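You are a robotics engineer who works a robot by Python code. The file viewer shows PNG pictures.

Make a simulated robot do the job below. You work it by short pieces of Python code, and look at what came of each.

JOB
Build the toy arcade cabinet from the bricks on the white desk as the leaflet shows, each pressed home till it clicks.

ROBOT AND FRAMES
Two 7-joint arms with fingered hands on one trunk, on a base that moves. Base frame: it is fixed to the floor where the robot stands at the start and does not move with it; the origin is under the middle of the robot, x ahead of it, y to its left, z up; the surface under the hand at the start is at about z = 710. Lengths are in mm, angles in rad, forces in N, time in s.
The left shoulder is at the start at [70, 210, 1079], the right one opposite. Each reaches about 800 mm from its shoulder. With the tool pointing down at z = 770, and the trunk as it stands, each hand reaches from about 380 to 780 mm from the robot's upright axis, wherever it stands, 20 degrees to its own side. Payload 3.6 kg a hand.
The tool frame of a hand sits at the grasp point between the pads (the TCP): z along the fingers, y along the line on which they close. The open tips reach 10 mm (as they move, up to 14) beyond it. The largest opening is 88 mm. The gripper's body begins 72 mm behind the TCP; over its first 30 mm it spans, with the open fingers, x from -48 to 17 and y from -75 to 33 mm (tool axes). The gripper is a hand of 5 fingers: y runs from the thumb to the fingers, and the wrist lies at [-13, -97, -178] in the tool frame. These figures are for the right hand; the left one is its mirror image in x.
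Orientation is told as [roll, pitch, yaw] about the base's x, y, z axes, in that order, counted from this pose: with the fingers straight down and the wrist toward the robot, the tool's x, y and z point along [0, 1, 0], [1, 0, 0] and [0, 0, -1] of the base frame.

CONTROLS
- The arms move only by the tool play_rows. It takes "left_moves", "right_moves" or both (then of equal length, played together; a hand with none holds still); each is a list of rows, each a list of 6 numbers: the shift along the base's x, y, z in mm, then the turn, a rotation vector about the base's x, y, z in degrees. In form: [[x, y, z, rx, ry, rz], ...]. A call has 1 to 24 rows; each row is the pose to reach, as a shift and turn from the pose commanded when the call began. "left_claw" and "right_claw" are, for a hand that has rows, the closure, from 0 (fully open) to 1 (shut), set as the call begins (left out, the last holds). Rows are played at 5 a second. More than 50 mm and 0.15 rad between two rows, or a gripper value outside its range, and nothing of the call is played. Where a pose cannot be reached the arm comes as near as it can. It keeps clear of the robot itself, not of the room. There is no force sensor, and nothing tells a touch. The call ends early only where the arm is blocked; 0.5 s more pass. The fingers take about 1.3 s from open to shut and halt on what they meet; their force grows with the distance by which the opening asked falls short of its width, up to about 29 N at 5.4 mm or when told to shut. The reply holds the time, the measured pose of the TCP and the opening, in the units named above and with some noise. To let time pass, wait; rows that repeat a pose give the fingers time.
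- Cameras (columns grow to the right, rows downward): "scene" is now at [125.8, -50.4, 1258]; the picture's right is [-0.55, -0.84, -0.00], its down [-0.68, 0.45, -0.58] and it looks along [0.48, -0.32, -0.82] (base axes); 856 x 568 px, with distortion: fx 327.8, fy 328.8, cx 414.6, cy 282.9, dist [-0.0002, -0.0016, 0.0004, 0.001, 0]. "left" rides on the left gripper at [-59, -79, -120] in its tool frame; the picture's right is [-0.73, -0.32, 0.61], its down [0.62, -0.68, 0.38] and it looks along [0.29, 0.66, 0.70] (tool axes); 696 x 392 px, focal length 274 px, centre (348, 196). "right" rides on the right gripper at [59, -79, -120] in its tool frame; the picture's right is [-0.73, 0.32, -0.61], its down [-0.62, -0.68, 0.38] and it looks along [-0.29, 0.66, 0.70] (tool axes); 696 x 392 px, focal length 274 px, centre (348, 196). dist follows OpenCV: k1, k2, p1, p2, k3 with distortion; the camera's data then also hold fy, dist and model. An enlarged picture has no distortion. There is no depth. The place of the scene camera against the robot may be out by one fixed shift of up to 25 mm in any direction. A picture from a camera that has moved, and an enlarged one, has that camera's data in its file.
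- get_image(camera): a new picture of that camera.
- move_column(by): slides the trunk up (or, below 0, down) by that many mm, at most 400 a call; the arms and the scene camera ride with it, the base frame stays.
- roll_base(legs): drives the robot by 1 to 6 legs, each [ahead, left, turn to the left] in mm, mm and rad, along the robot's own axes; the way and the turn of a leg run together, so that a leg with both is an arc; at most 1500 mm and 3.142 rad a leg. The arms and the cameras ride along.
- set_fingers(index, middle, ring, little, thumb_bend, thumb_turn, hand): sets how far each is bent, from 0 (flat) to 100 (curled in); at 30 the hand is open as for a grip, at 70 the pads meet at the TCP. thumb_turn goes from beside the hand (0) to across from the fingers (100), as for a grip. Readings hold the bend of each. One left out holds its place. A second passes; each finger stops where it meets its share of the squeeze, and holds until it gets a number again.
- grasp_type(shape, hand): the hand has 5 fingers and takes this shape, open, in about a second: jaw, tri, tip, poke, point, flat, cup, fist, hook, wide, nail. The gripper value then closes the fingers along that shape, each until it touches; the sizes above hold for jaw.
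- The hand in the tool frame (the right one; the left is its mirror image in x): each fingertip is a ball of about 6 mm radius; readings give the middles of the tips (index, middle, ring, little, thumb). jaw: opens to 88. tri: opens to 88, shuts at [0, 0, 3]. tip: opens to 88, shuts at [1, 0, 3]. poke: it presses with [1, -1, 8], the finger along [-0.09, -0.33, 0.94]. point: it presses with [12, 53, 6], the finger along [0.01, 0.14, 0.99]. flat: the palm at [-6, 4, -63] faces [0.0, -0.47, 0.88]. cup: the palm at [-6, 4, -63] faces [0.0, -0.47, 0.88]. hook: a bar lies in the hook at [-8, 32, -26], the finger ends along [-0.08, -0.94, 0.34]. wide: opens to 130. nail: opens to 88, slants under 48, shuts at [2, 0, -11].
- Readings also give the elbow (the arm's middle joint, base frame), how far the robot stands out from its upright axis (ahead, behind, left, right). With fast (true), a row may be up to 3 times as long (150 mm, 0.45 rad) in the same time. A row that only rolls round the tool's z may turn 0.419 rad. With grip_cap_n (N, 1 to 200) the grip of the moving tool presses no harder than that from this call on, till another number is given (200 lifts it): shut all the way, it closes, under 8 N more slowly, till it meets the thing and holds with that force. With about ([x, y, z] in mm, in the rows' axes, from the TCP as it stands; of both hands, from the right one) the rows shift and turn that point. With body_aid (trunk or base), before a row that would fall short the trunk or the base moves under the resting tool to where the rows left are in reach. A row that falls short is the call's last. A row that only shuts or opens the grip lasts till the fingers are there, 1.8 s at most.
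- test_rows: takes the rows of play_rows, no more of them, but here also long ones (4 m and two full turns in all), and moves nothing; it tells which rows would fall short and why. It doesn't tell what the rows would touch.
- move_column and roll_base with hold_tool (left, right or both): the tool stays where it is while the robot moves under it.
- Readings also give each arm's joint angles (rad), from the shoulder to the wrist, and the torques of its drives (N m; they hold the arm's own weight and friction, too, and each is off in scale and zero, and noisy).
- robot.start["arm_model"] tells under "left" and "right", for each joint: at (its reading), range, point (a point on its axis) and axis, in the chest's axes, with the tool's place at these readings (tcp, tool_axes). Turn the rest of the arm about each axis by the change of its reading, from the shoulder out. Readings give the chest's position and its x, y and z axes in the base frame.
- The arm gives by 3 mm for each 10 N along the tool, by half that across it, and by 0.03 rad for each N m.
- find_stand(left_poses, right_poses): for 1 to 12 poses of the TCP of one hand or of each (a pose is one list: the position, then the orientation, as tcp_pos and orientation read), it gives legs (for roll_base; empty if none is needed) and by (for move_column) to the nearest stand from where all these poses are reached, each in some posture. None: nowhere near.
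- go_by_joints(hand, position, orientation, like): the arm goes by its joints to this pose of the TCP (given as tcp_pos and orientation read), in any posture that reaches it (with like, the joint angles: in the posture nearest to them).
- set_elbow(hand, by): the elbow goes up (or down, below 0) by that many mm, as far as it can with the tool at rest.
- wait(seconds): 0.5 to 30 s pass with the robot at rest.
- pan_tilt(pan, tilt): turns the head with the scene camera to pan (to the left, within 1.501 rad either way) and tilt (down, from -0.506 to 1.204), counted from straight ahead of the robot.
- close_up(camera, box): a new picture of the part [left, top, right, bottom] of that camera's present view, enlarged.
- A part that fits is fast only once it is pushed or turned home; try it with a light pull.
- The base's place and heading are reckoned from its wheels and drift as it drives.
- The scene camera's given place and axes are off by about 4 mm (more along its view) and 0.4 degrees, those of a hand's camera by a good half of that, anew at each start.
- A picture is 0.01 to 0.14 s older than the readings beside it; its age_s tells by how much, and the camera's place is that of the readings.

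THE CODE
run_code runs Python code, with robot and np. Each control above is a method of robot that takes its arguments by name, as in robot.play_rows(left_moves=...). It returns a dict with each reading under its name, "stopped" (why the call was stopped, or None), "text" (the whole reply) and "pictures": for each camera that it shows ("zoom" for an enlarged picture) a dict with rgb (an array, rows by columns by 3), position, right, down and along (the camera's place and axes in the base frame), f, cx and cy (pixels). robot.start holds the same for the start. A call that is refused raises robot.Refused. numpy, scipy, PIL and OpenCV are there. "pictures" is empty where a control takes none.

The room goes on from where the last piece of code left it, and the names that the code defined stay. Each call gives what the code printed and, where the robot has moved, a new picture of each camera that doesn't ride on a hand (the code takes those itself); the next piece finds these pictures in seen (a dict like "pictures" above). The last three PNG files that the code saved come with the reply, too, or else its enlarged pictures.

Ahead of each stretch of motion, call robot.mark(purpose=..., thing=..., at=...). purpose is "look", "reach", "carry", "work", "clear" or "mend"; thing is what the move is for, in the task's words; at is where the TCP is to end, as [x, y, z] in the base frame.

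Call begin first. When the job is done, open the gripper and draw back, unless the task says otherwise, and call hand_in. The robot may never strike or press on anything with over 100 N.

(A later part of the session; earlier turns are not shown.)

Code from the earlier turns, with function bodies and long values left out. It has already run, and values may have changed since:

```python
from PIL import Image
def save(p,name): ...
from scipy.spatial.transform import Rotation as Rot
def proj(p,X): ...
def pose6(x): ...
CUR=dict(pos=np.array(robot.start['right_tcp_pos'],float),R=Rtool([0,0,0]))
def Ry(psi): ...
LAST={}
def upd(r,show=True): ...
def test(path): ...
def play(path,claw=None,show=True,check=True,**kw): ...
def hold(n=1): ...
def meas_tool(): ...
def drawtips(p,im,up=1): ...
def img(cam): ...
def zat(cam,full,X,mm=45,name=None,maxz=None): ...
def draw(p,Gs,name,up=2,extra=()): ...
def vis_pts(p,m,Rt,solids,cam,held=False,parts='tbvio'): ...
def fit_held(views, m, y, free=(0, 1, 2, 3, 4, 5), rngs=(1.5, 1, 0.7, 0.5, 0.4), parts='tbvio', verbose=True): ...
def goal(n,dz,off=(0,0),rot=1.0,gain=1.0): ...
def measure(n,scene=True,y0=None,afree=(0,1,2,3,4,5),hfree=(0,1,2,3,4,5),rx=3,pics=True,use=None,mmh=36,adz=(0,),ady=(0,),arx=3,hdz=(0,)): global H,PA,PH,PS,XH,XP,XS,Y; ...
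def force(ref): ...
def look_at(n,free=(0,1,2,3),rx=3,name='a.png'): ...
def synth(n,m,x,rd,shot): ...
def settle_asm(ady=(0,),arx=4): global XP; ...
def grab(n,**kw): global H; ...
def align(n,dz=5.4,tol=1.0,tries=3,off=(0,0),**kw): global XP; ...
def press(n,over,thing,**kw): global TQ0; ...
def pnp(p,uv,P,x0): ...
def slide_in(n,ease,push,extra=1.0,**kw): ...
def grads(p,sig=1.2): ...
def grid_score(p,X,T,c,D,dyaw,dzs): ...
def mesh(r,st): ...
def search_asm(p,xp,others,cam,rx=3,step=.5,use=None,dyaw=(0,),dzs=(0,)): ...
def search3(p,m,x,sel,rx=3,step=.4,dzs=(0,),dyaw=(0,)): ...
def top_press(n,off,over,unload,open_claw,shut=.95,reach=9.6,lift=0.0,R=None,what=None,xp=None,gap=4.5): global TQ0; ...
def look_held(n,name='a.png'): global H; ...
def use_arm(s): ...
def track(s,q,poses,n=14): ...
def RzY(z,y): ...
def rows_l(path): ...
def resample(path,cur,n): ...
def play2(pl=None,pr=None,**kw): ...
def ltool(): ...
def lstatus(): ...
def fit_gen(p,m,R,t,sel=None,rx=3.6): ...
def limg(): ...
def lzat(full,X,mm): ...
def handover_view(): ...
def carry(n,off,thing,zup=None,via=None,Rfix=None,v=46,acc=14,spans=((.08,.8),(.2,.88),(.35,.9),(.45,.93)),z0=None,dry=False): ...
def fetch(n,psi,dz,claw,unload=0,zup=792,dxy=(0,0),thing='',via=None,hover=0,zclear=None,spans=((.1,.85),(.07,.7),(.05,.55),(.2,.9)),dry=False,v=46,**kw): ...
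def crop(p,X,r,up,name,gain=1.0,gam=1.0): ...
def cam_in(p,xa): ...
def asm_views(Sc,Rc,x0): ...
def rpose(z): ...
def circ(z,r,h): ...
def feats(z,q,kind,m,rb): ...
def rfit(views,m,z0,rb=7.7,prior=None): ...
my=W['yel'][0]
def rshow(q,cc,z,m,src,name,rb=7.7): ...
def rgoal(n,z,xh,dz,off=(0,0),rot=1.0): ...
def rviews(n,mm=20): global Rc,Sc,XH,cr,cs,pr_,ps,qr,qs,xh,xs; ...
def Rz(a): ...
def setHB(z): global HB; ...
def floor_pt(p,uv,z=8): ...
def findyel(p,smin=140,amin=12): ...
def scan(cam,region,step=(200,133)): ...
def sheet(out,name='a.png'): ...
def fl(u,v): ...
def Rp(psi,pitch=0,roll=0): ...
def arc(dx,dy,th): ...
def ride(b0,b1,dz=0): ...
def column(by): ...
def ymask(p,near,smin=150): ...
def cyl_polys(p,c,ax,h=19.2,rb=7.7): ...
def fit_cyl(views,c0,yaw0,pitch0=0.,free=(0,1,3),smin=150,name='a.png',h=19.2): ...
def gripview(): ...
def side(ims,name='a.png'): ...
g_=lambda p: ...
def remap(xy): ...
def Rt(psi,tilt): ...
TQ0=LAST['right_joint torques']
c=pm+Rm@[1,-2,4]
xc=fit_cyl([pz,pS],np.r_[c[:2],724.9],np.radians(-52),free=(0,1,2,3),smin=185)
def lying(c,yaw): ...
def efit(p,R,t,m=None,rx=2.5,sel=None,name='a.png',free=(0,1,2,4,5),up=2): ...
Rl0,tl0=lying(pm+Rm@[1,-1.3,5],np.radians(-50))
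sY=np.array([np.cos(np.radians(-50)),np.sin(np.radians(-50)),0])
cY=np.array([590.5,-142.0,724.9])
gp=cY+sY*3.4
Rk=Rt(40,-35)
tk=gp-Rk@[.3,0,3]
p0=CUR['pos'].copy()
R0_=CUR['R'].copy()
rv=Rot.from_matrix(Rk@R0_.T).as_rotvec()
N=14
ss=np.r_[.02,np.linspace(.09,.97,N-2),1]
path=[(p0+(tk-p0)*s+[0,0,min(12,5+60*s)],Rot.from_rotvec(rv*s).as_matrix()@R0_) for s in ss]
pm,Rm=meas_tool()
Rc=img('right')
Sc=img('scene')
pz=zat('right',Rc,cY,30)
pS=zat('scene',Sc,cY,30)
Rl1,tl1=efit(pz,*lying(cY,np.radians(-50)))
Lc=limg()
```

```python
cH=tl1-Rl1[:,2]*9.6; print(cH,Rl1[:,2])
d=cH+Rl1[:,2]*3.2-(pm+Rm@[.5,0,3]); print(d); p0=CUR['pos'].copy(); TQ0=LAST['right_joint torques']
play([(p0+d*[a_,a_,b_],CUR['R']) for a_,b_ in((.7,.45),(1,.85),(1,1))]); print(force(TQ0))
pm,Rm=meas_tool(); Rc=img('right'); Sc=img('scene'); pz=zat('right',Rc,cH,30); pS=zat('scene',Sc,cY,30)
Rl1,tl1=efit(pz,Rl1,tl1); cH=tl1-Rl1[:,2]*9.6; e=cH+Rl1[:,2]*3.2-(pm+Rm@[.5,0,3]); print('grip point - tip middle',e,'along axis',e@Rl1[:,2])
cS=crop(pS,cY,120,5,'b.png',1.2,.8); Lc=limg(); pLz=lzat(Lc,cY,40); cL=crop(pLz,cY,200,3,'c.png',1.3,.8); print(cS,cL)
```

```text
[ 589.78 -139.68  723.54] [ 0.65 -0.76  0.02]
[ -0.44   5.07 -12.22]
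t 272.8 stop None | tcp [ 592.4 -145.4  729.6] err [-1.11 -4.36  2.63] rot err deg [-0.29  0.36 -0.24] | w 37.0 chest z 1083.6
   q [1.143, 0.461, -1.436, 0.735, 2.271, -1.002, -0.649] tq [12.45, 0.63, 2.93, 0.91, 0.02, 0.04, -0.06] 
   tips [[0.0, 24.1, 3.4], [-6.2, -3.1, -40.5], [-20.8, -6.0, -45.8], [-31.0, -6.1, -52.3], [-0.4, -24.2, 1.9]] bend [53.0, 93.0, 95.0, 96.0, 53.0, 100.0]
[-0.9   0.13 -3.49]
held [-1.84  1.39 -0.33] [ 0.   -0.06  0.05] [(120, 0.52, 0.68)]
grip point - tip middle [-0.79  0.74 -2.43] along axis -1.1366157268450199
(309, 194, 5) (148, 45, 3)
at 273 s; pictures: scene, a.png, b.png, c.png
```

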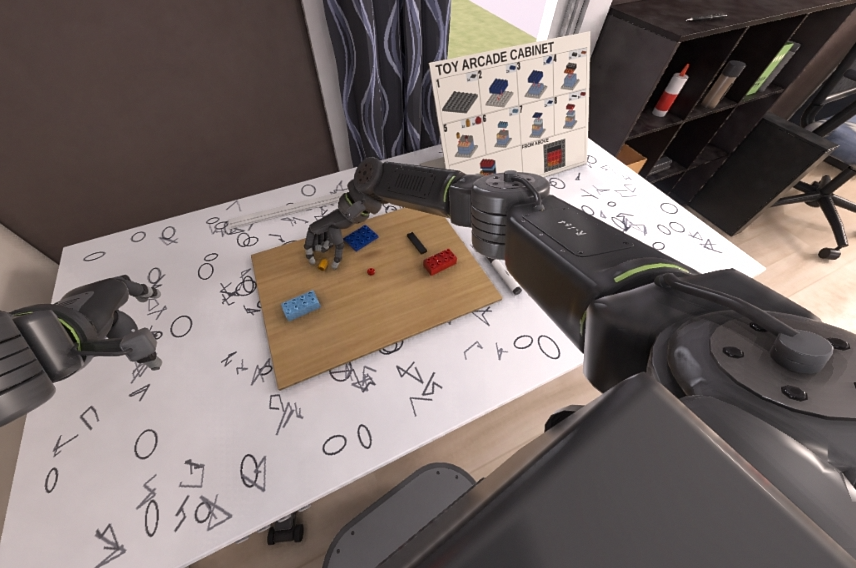

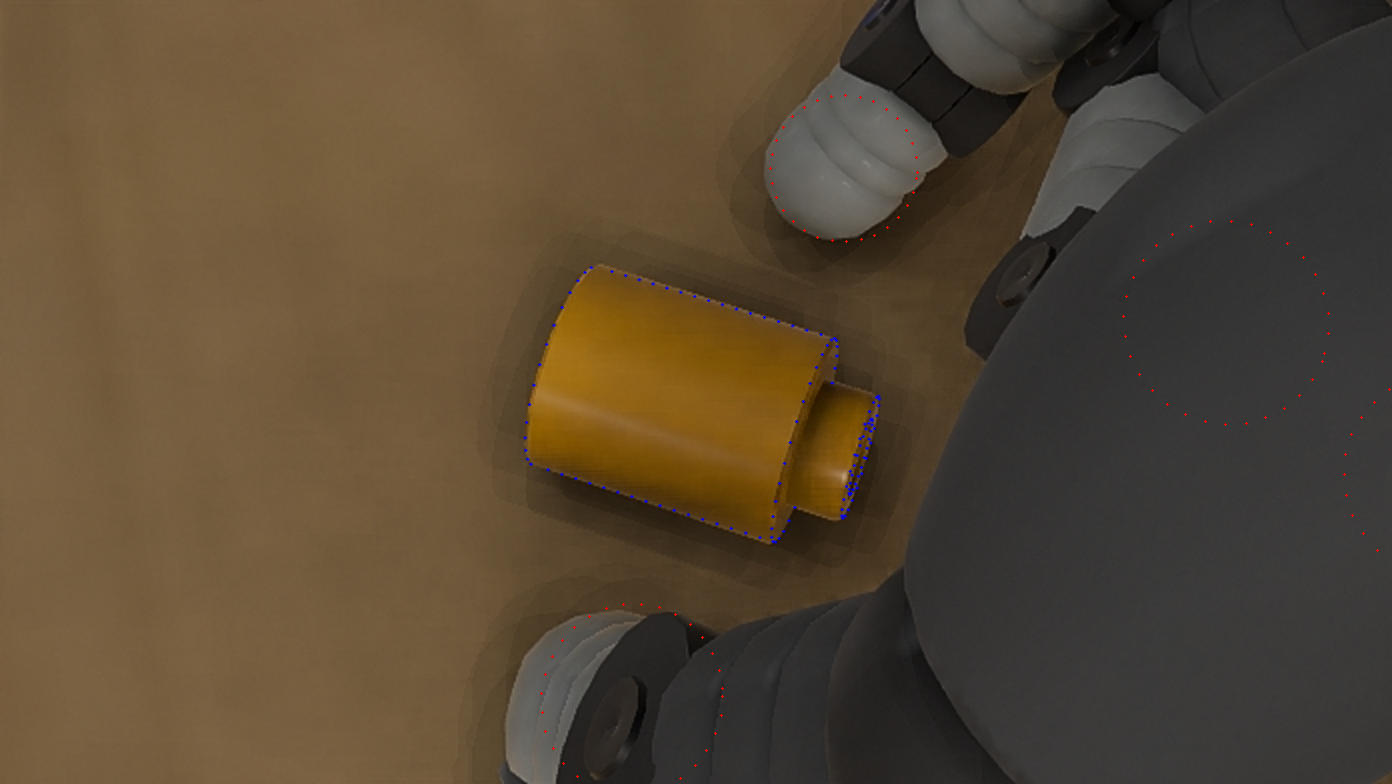

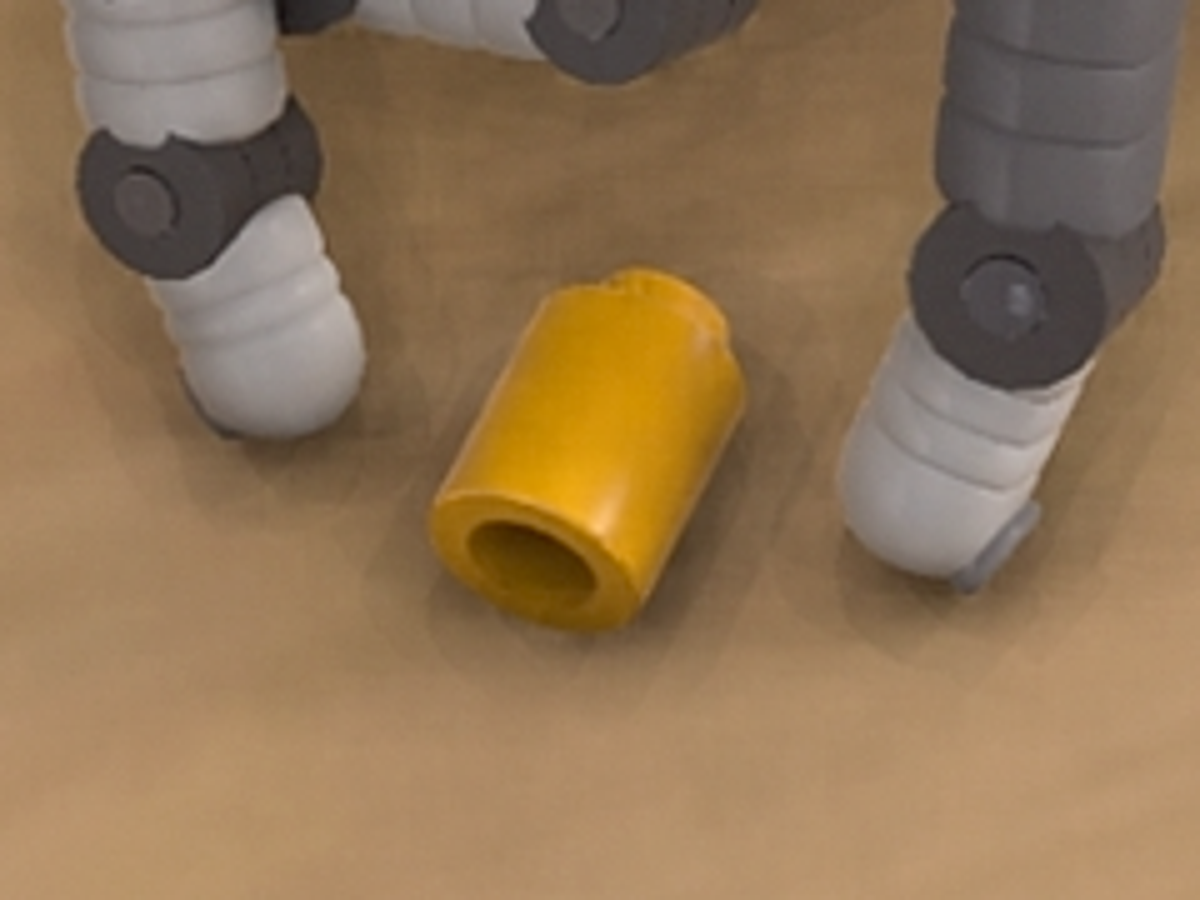

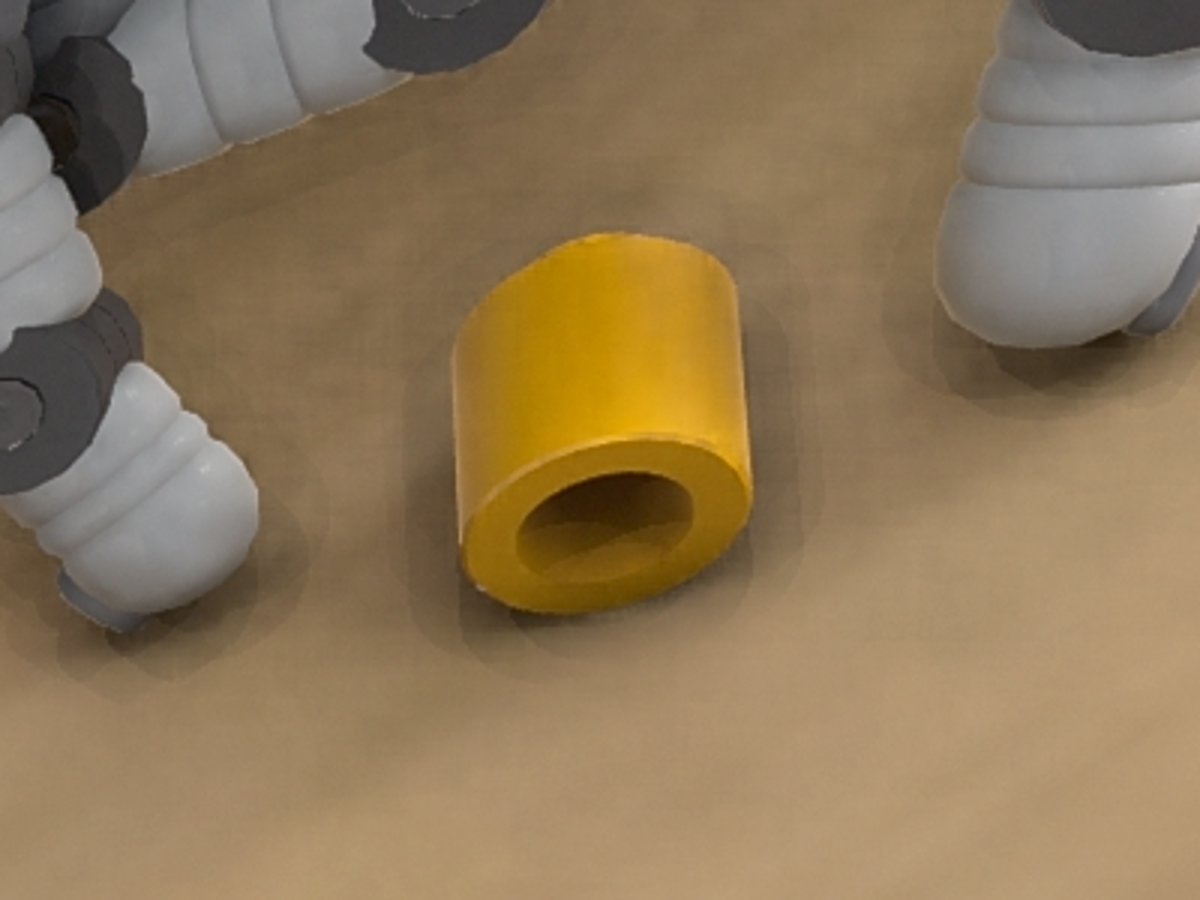

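```python
def ray(p,cc,uv):
    u=np.array(uv,float)/cc[2]+[cc[0]-.5,cc[1]-.5]; d=p['along']+p['right']*(u[0]-p['cx'])/p['f']+p['down']*(u[1]-p['cy'])/p['f']; return p['position'],d/np.linalg.norm(d)
def tri_(rs):
    A=sum(np.eye(3)-np.outer(d,d) for _,d in rs); b=sum((np.eye(3)-np.outer(d,d))@o for o,d in rs); return np.linalg.solve(A,b)
Ti=tri_([ray(pS,cS,(275,355)),ray(pLz,cL,(155,520))]); Tt=tri_([ray(pS,cS,(930,490)),ray(pLz,cL,(1050,245))]); Tb=tri_([ray(pS,cS,(532,562)),ray(pLz,cL,(605,527))])
print(Ti,Tt,Tb,np.linalg.norm(Ti-Tt)); 
for T in(Ti,Tt): print('along',(T-Tb)@sY,'across',(T-Tb)@np.cross([0,0,1],sY),'up',(T-Tb)[2])
print(np.degrees(np.arccos(ray(pS,cS,(532,562))[1]@ray(pLz,cL,(605,527))[1])))
```

```text
[ 609.2  -126.59  729.43] [ 572.57 -158.79  729.1 ] [ 581.88 -133.31  729.23] 48.76906504306386
along 12.413497527317158 across 25.25444623352504 up 0.20539681519130681
along 13.532949293485439 across -23.500602487768024 up -0.13188215266086445
22.793449345577837
at 273 s; pictures: none, as the robot has not moved
```

```python
play([(CUR['pos']+[0,0,1.2],CUR['R'])],show=False)
play(hold(1),claw=1.0,grip_cap_n=7)
r=robot.wait(seconds=.5); upd(r)
pm,Rm=meas_tool(); Rc=img('right'); Sc=img('scene'); pS=zat('scene',Sc,cY,30)
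g6=gripview(); Image.fromarray(g6).save('a.png')
cS=crop(pS,cY,120,5,'b.png',1.2,.8); Lc=limg(); pLz=lzat(Lc,cY,40); cL=crop(pLz,cY,200,3,'c.png',1.3,.8); print(cS,cL)
```

```text
t 276.0 stop None | tcp [ 593.2 -144.1  729.8] err [-0.31 -3.06  1.63] rot err deg [-0.41  0.41 -0.12] | w 7.2 chest z 1085.1
   q [1.155, 0.468, -1.475, 0.75, 2.299, -0.986, -0.648] tq [14.49, 1.17, 3.76, 0.98, 0.28, 0.08, -0.03] 
   tips [[0.2, 7.3, 4.0], [-7.4, -2.9, -44.9], [-20.6, -5.5, -51.6], [-29.6, -6.1, -55.9], [-0.1, -14.8, 2.3]] bend [66.0, 98.0, 99.0, 100.0, 62.0, 100.0]
t 276.5 stop None | tcp [ 593.3 -144.2  729.8] err [-0.21 -3.16  1.63] rot err deg [-0.41  0.41 -0.12] | w 6.9 chest z 1085.1
   q [1.155, 0.468, -1.475, 0.75, 2.299, -0.986, -0.648] tq [14.18, 0.84, 3.58, 1.0, 0.27, 0.08, 0.01] 
   tips [[0.2, 7.3, 4.0], [-7.5, -3.8, -48.4], [-21.3, -5.2, -52.9], [-30.9, -4.5, -58.3], [-0.1, -14.8, 2.3]] bend [66.0, 100.0, 100.0, 100.0, 62.0, 100.0]
(308, 194, 5) (148, 45, 3)
at 277 s; pictures: scene, a.png, b.png, c.png
```

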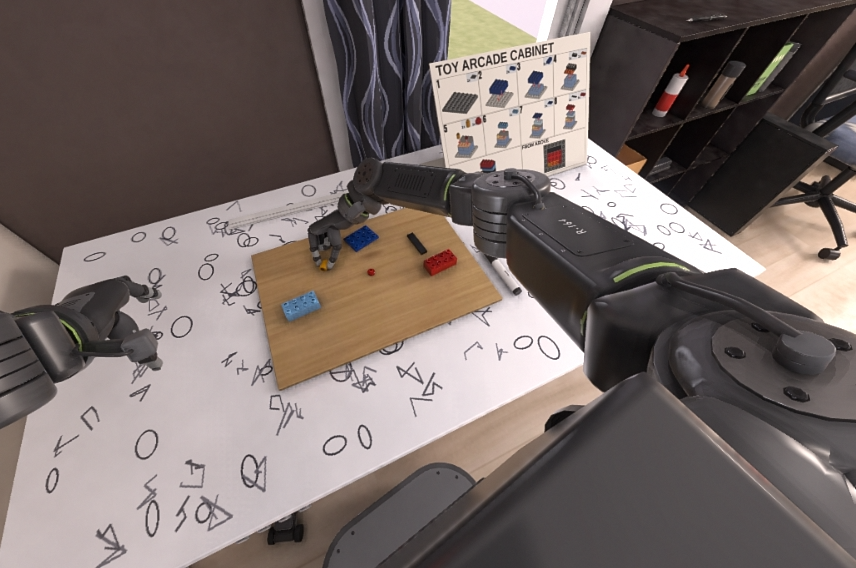

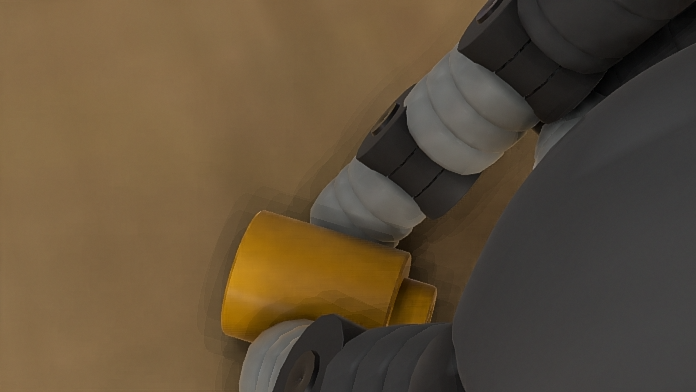

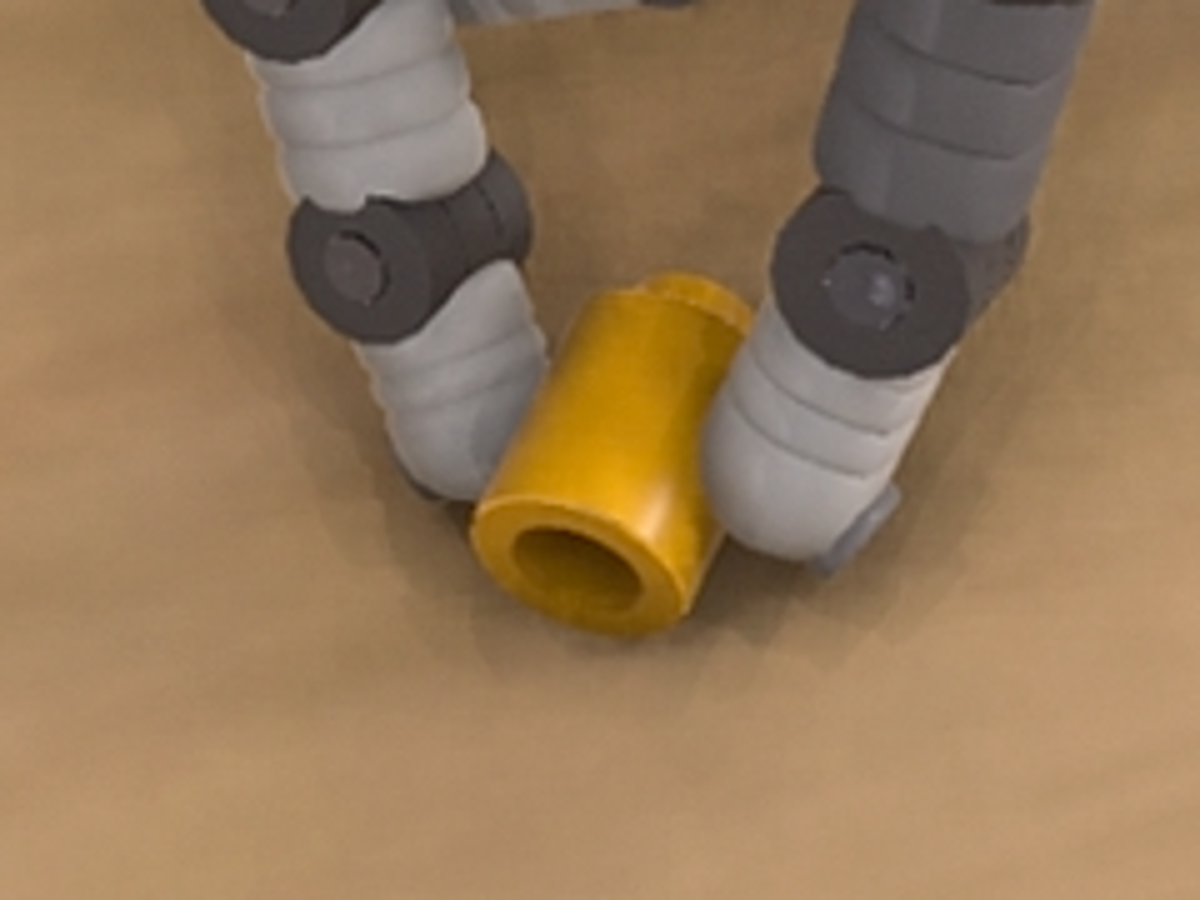

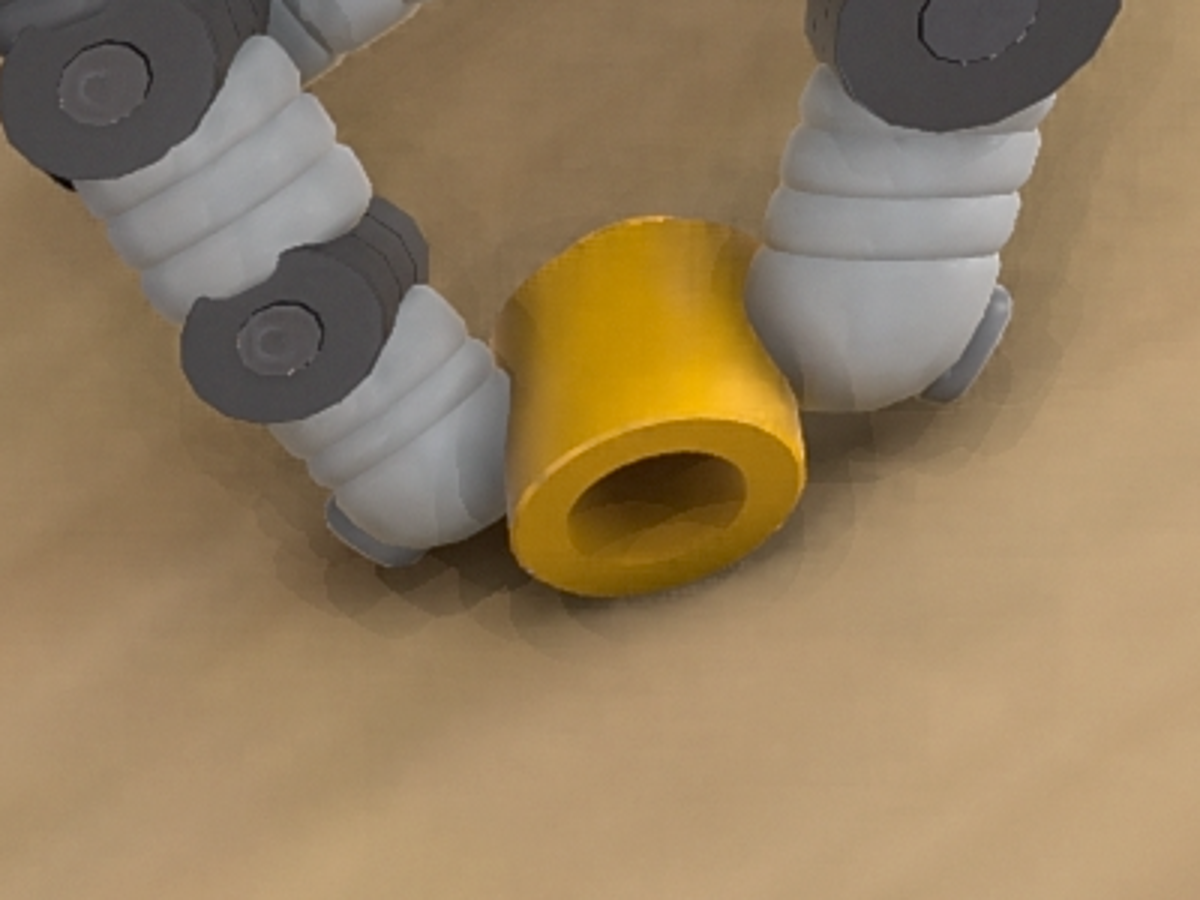

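```python
pz=zat('right',Rc,cH,30)
def holdfit(R,t,name='a.png'):
    pm,Rm=meas_tool(); cam=pz['position']
    tp=[pm+Rm@np.array(k) for k in(LAST['right_fingertips'][4],)]; segs=[(tp[0],pm+Rm@[0,-38,-45],9.5)]
    def sel(P,K,X,p_):
        Xw=t+(R@np.asarray(X).T).T; ok=np.ones(len(P),bool); uv=proj(pz,Xw)
        for a_,b_,r_ in segs:
            for s_ in np.linspace(0,1,15):
                c_=a_+(b_-a_)*s_; u=proj(pz,c_)[0]; ok&=np.linalg.norm(uv-u,axis=1)>r_*pz['f']/np.linalg.norm(c_-cam)
        return ok
    return efit(pz,R,t,sel=sel,name=name)
Rl2,tl2=holdfit(Rl1,tl1+Rm@[0,-2,0]); HY=(Rm.T@Rl2,Rm.T@(tl2-Rl2[:,2]*19.2-pm)); print('axis in tool',HY[0][:,2].round(3),'foot in tool',HY[1])
def upright(psi,axis_t):
    R=Rt(psi,55); v=R@axis_t; k=np.cross(v,[0,0,1]); return Rot.from_rotvec(k/np.linalg.norm(k)*np.arccos(v[2])).as_matrix()@R
Rs_=upright(62,HY[0][:,2]); print('lean',np.degrees(np.arccos(-Rs_[2,2])))
foot=np.array([585,-156,717.2+6]); ts_=foot-Rs_@HY[1]; print(ts_)
p0=CUR['pos'].copy(); R0_=CUR['R'].copy(); rv=Rot.from_matrix(Rs_@R0_.T).as_rotvec(); N=int(np.linalg.norm(rv)/.125)+1
ss=np.r_[0,0,.03,np.linspace(.09,.97,N-1),1]; zs=np.r_[3,8,12,np.full(N-3,15.),13,10,8]
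path=[(np.r_[(p0+(ts_-p0)*s)[:2],p0[2]+z if s<.9 else max(ts_[2],p0[2]+z)],Rot.from_rotvec(rv*s).as_matrix()@R0_) for s,z in zip(ss,zs)]
print(len(path),[p[2].round(1) for p,_ in path],test(path))
```

```text
held [ 1.48 -1.25  1.39] [0.   0.04 0.89] [(75, 0.38, 0.8)]
axis in tool [-0.81  0.03 -0.59] foot in tool [ 8.05 -2.55 13.36]
lean 53.63107681243969
[ 580.71 -151.34  737.68]
16 [np.float64(731.2), np.float64(736.2), np.float64(740.2), np.float64(743.2), np.float64(743.2), np.float64(743.2), np.float64(743.2), np.float64(743.2), np.float64(743.2), np.float64(743.2), np.float64(743.2), np.float64(743.2), np.float64(743.2), np.float64(741.2), np.float64(738.2), np.float64(737.7)] every row is in reach
at 277 s; pictures: scene, a.png
```

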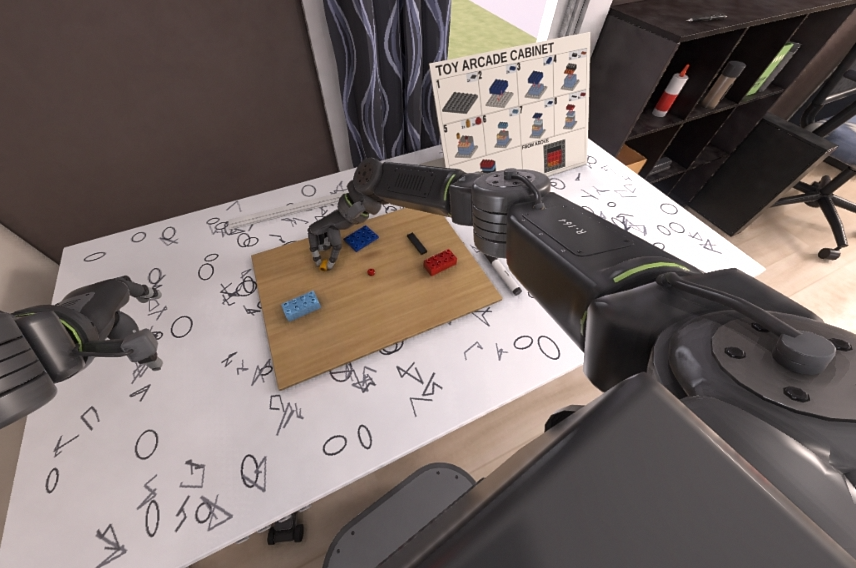

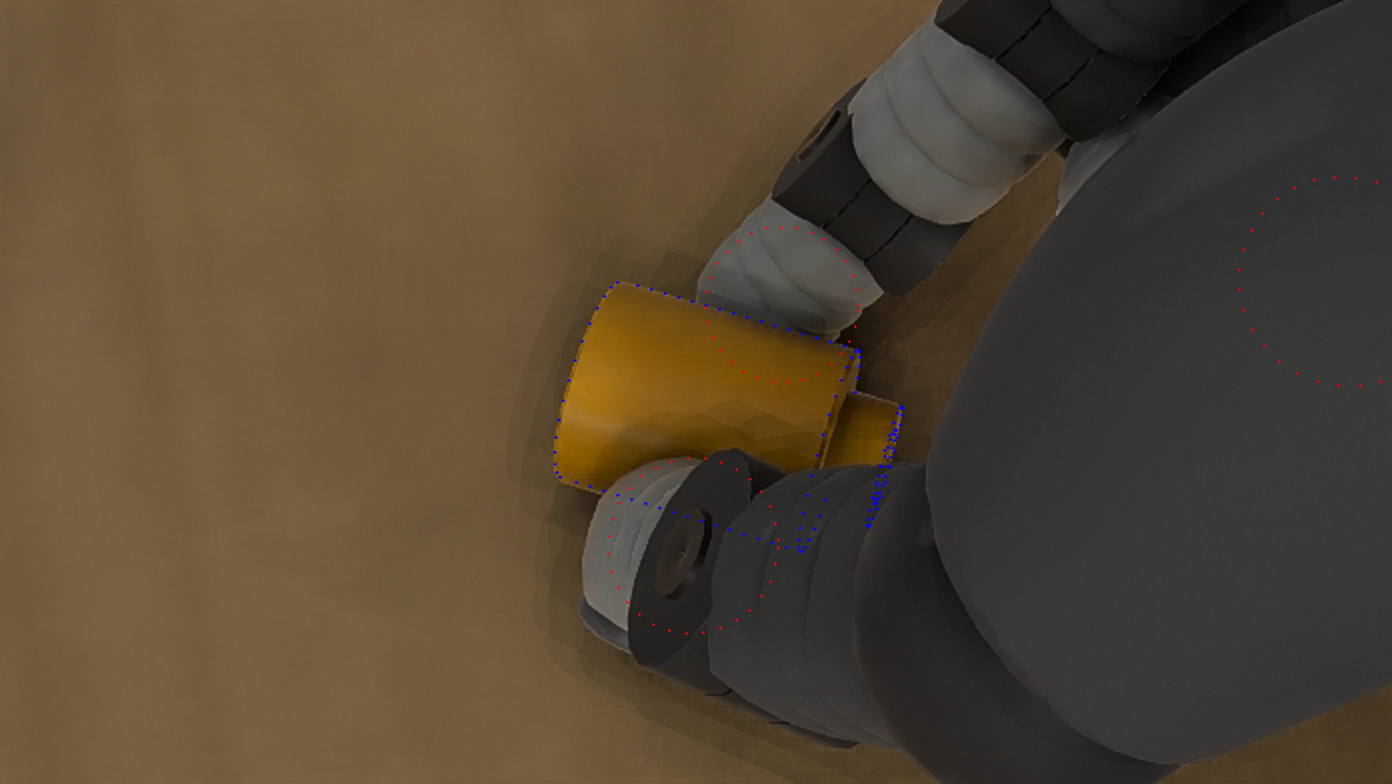

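```python
robot.mark(purpose='mend',thing='stand the yellow round brick upright',at=[float(v) for v in ts_-[0,0,6]])
play(path)
pm,Rm=meas_tool(); Rc=img('right'); Sc=img('scene'); cU=pm+Rm@(HY[1]+HY[0][:,2]*10); pS=zat('scene',Sc,cU,30); pz=zat('right',Rc,cU,30)
Rl3,tl3=holdfit(Rm@HY[0],pm+Rm@(HY[1]+HY[0][:,2]*19.2)); print('axis',Rl3[:,2].round(3),'foot',tl3-Rl3[:,2]*19.2)
save(pS,'b.png'); Lc=limg(); save(lzat(Lc,cU,60),'c.png')
```

```text
t 280.9 stop None | tcp [ 579.2 -155.   738.7] err [-1.51 -3.66  1.02] rot err deg [-0.23  0.1  -0.16] | w 6.8 chest z 1085.3
   q [1.103, 0.735, -1.724, 1.761, -0.159, -0.773, 0.506] tq [10.72, 1.61, 5.37, 1.73, -0.46, 0.12, 0.07] 
   tips [[1.0, 6.9, 4.2], [-7.5, -2.3, -49.1], [-20.3, -4.8, -54.3], [-31.2, -4.8, -59.9], [-0.1, -14.8, 2.3]] bend [66.0, 100.0, 100.0, 100.0, 62.0, 100.0]
held [-0.66  0.3  -0.1 ] [ 0.    0.2  -0.54] [(75, 0.36, 0.79)]
axis [ 0.   -0.01  1.  ] foot [ 582.91 -159.98  724.14]
at 281 s; pictures: scene, a.png, b.png, c.png
```

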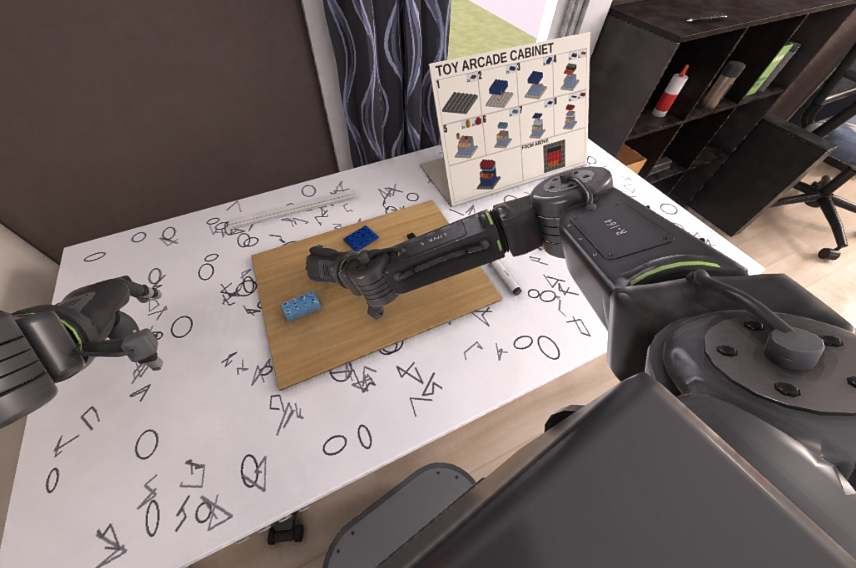

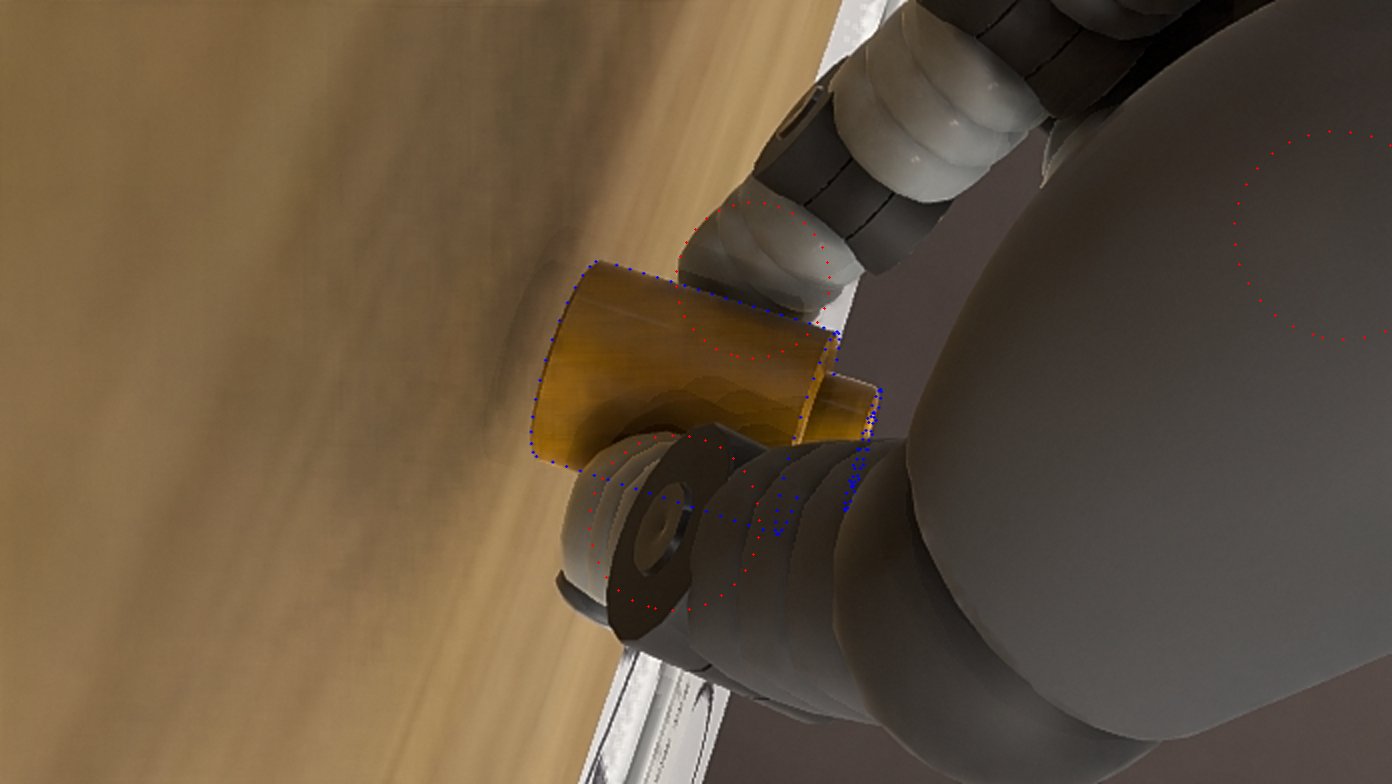

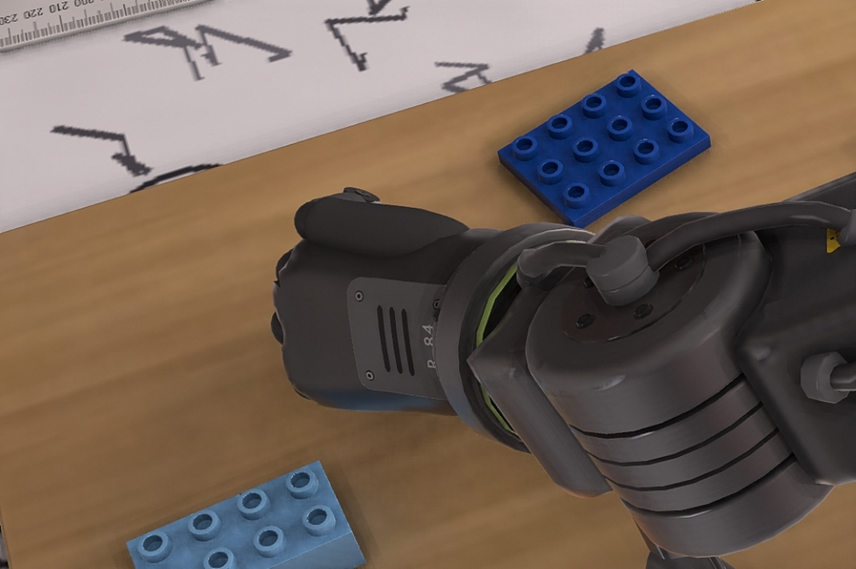

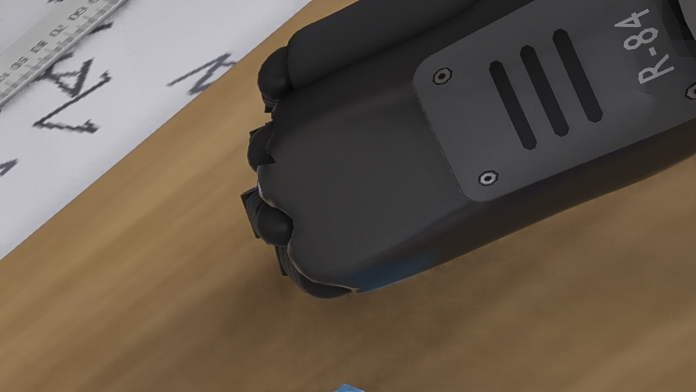

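```python
p0=CUR['pos'].copy(); TQ0=LAST['right_joint torques']; z0m=LAST['right_tcp_pos'][2]; g7=gripview()
play([(p0+[0,0,z],CUR['R']) for z in(-3,-5.5,-7.2)]); print(force(TQ0),LAST['right_tcp_pos'][2]-z0m)
g8=gripview(); side([g7,g8])
```

```text
t 281.7 stop None | tcp [ 580.2 -154.6  731.3] err [-0.51 -3.26  0.82] rot err deg [-0.11 -0.03 -0.22] | w 6.8 chest z 1085.5
   q [1.087, 0.724, -1.721, 1.74, -0.176, -0.764, 0.515] tq [9.33, 0.83, 4.57, 1.51, -0.15, 0.28, 0.15] 
   tips [[1.0, 6.9, 4.2], [-7.5, -2.3, -49.1], [-20.3, -4.8, -54.3], [-31.2, -4.8, -59.9], [-0.1, -14.8, 2.3]] bend [66.0, 100.0, 100.0, 100.0, 62.0, 100.0]
[ 1.82  1.55 -3.7 ] -7.400000000000091
at 282 s; pictures: scene, a.png
```

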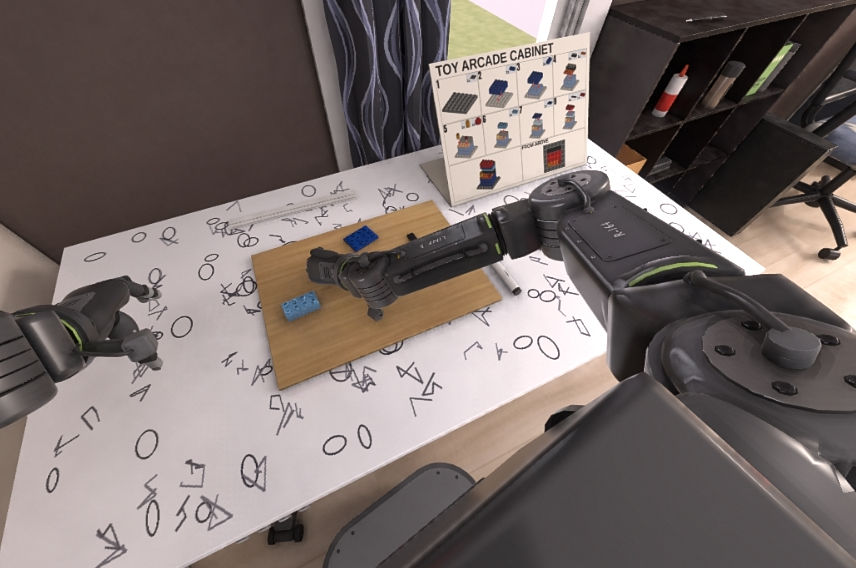

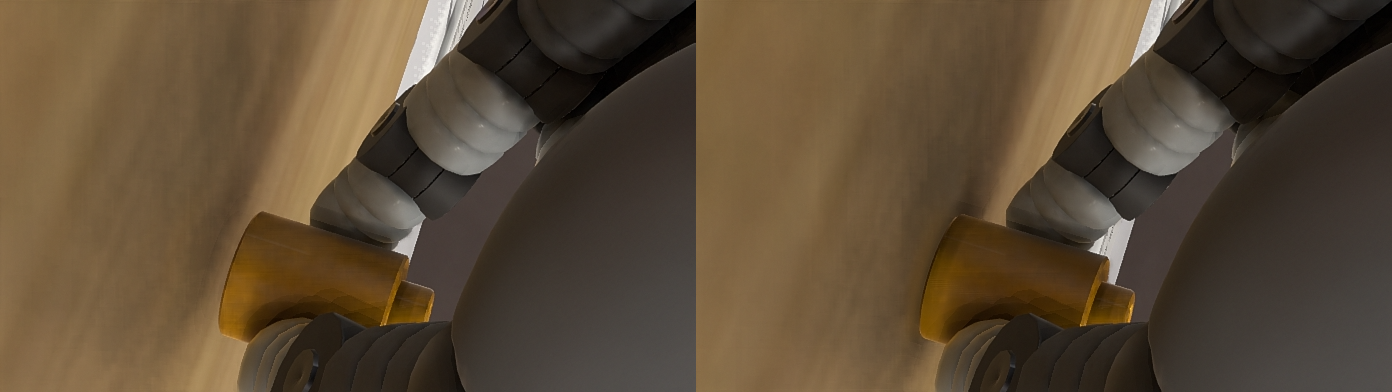

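```python
play([(CUR['pos']+[0,0,.7],CUR['R'])],show=False)
play(hold(1),claw=.58)
pm,Rm=meas_tool(); Rc=img('right'); pz=zat('right',Rc,cU-[0,0,7],30)
Rl3,tl3=efit(pz,np.eye(3),tl3-[0,0,7]); print(Rl3[:,2].round(3),tl3)
Rv=Ry(30); p0=CUR['pos'].copy(); R0_=CUR['R'].copy(); rv=Rot.from_matrix(Rv@R0_.T).as_rotvec(); N=int(np.linalg.norm(rv)/.125)+1
err=pm-p0; tv=np.r_[tl3[:2],734.6]-err*[1,1,0]
path=[(p0+(tv-p0)*s+[0,0,5*np.sin(np.pi*s)],Rot.from_rotvec(rv*s).as_matrix()@R0_) for s in np.r_[.04,np.linspace(.13,.96,N-1),1]]
print(tv,len(path),test(path))
```

```text
t 284.0 stop None | tcp [ 581.7 -154.5  733. ] err [ 0.99 -3.16  1.82] rot err deg [-0.18  0.07 -0.27] | w 38.4 chest z 1085.4
   q [1.087, 0.724, -1.721, 1.742, -0.173, -0.766, 0.513] tq [11.05, 1.07, 5.35, 1.75, -0.41, 0.08, 0.01] 
   tips [[0.0, 25.0, 2.5], [-7.0, -3.3, -38.7], [-20.5, -6.4, -46.3], [-30.5, -6.7, -53.0], [0.4, -25.1, 2.2]] bend [53.0, 93.0, 95.0, 96.0, 52.0, 100.0]
held [2.64 0.1  2.04] [ 0.   -0.07  1.84] [(127, 0.46, 0.71)]
[0.03 0.   1.  ] [ 585.56 -160.    738.37]
[ 584.56 -156.84  734.6 ] 10 every row is in reach
at 284 s; pictures: scene, a.png
```

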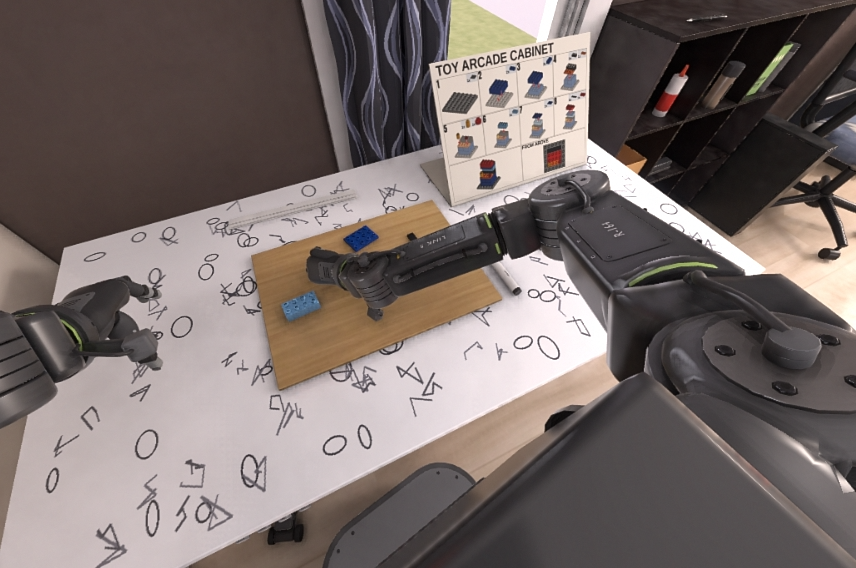

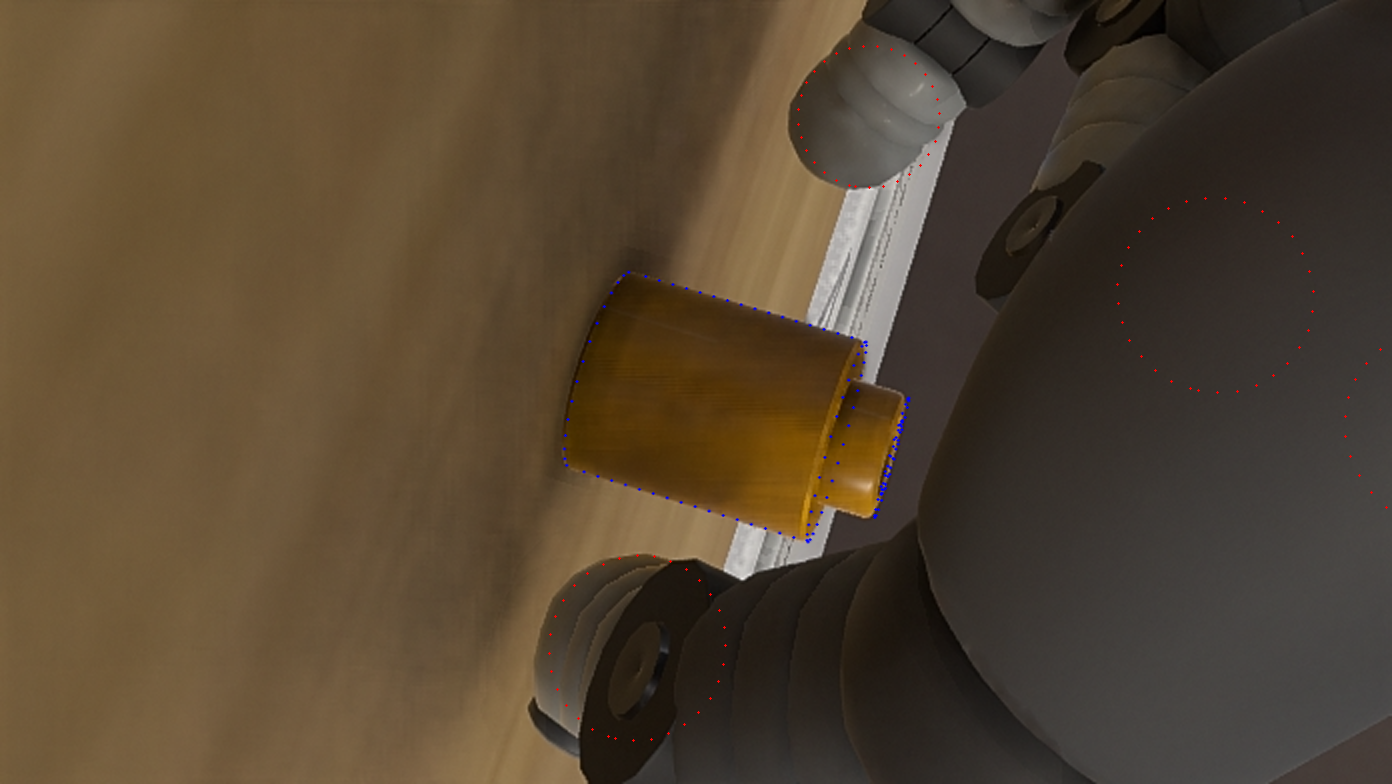

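```python
robot.mark(purpose='reach',thing='yellow round brick',at=[584.,-160.,734.])
path=[(p+[-1.5*(i+1)/len(path),0,0],R) for i,(p,R) in enumerate(path)]
play(path)
pm,Rm=meas_tool(); Rc=img('right'); Sc=img('scene'); c=np.array([583.5,-160,729]); pz=zat('right',Rc,c,26); pS=zat('scene',Sc,c,30)
Rl3,tl3=efit(pz,np.eye(3),np.array([583.5,-160,737.]),rx=4,free=(0,1,2)); print('top in tool',Rm.T@(tl3-pm))
cS=crop(pS,c,120,5,'b.png',1.2,.8); Lc=limg(); pLz=lzat(Lc,c,40); cL=crop(pLz,c,200,3,'c.png',1.3,.8); print(cS,cL)
```

```text
t 286.5 stop None | tcp [ 583.  -159.4  735.6] err [-0.06 -2.56  1.  ] rot err deg [-0.28  0.37 -0.15] | w 37.9 chest z 1085.1
   q [1.265, 0.703, -1.658, 1.501, 1.065, -0.672, 0.461] tq [12.67, 0.83, 5.52, 0.98, -0.09, 0.56, 0.05] 
   tips [[0.2, 24.0, 3.1], [-7.0, -3.3, -38.7], [-20.5, -6.4, -46.3], [-30.5, -6.7, -53.0], [0.4, -25.1, 2.2]] bend [53.0, 93.0, 95.0, 96.0, 52.0, 100.0]
held [-0.77  1.16  1.06] [0. 0. 0.] [(119, 0.48, 0.73)]
top in tool [ 0.62  0.02 -2.46]
(308, 194, 5) (148, 45, 3)
at 286 s; pictures: scene, a.png, b.png, c.png
```

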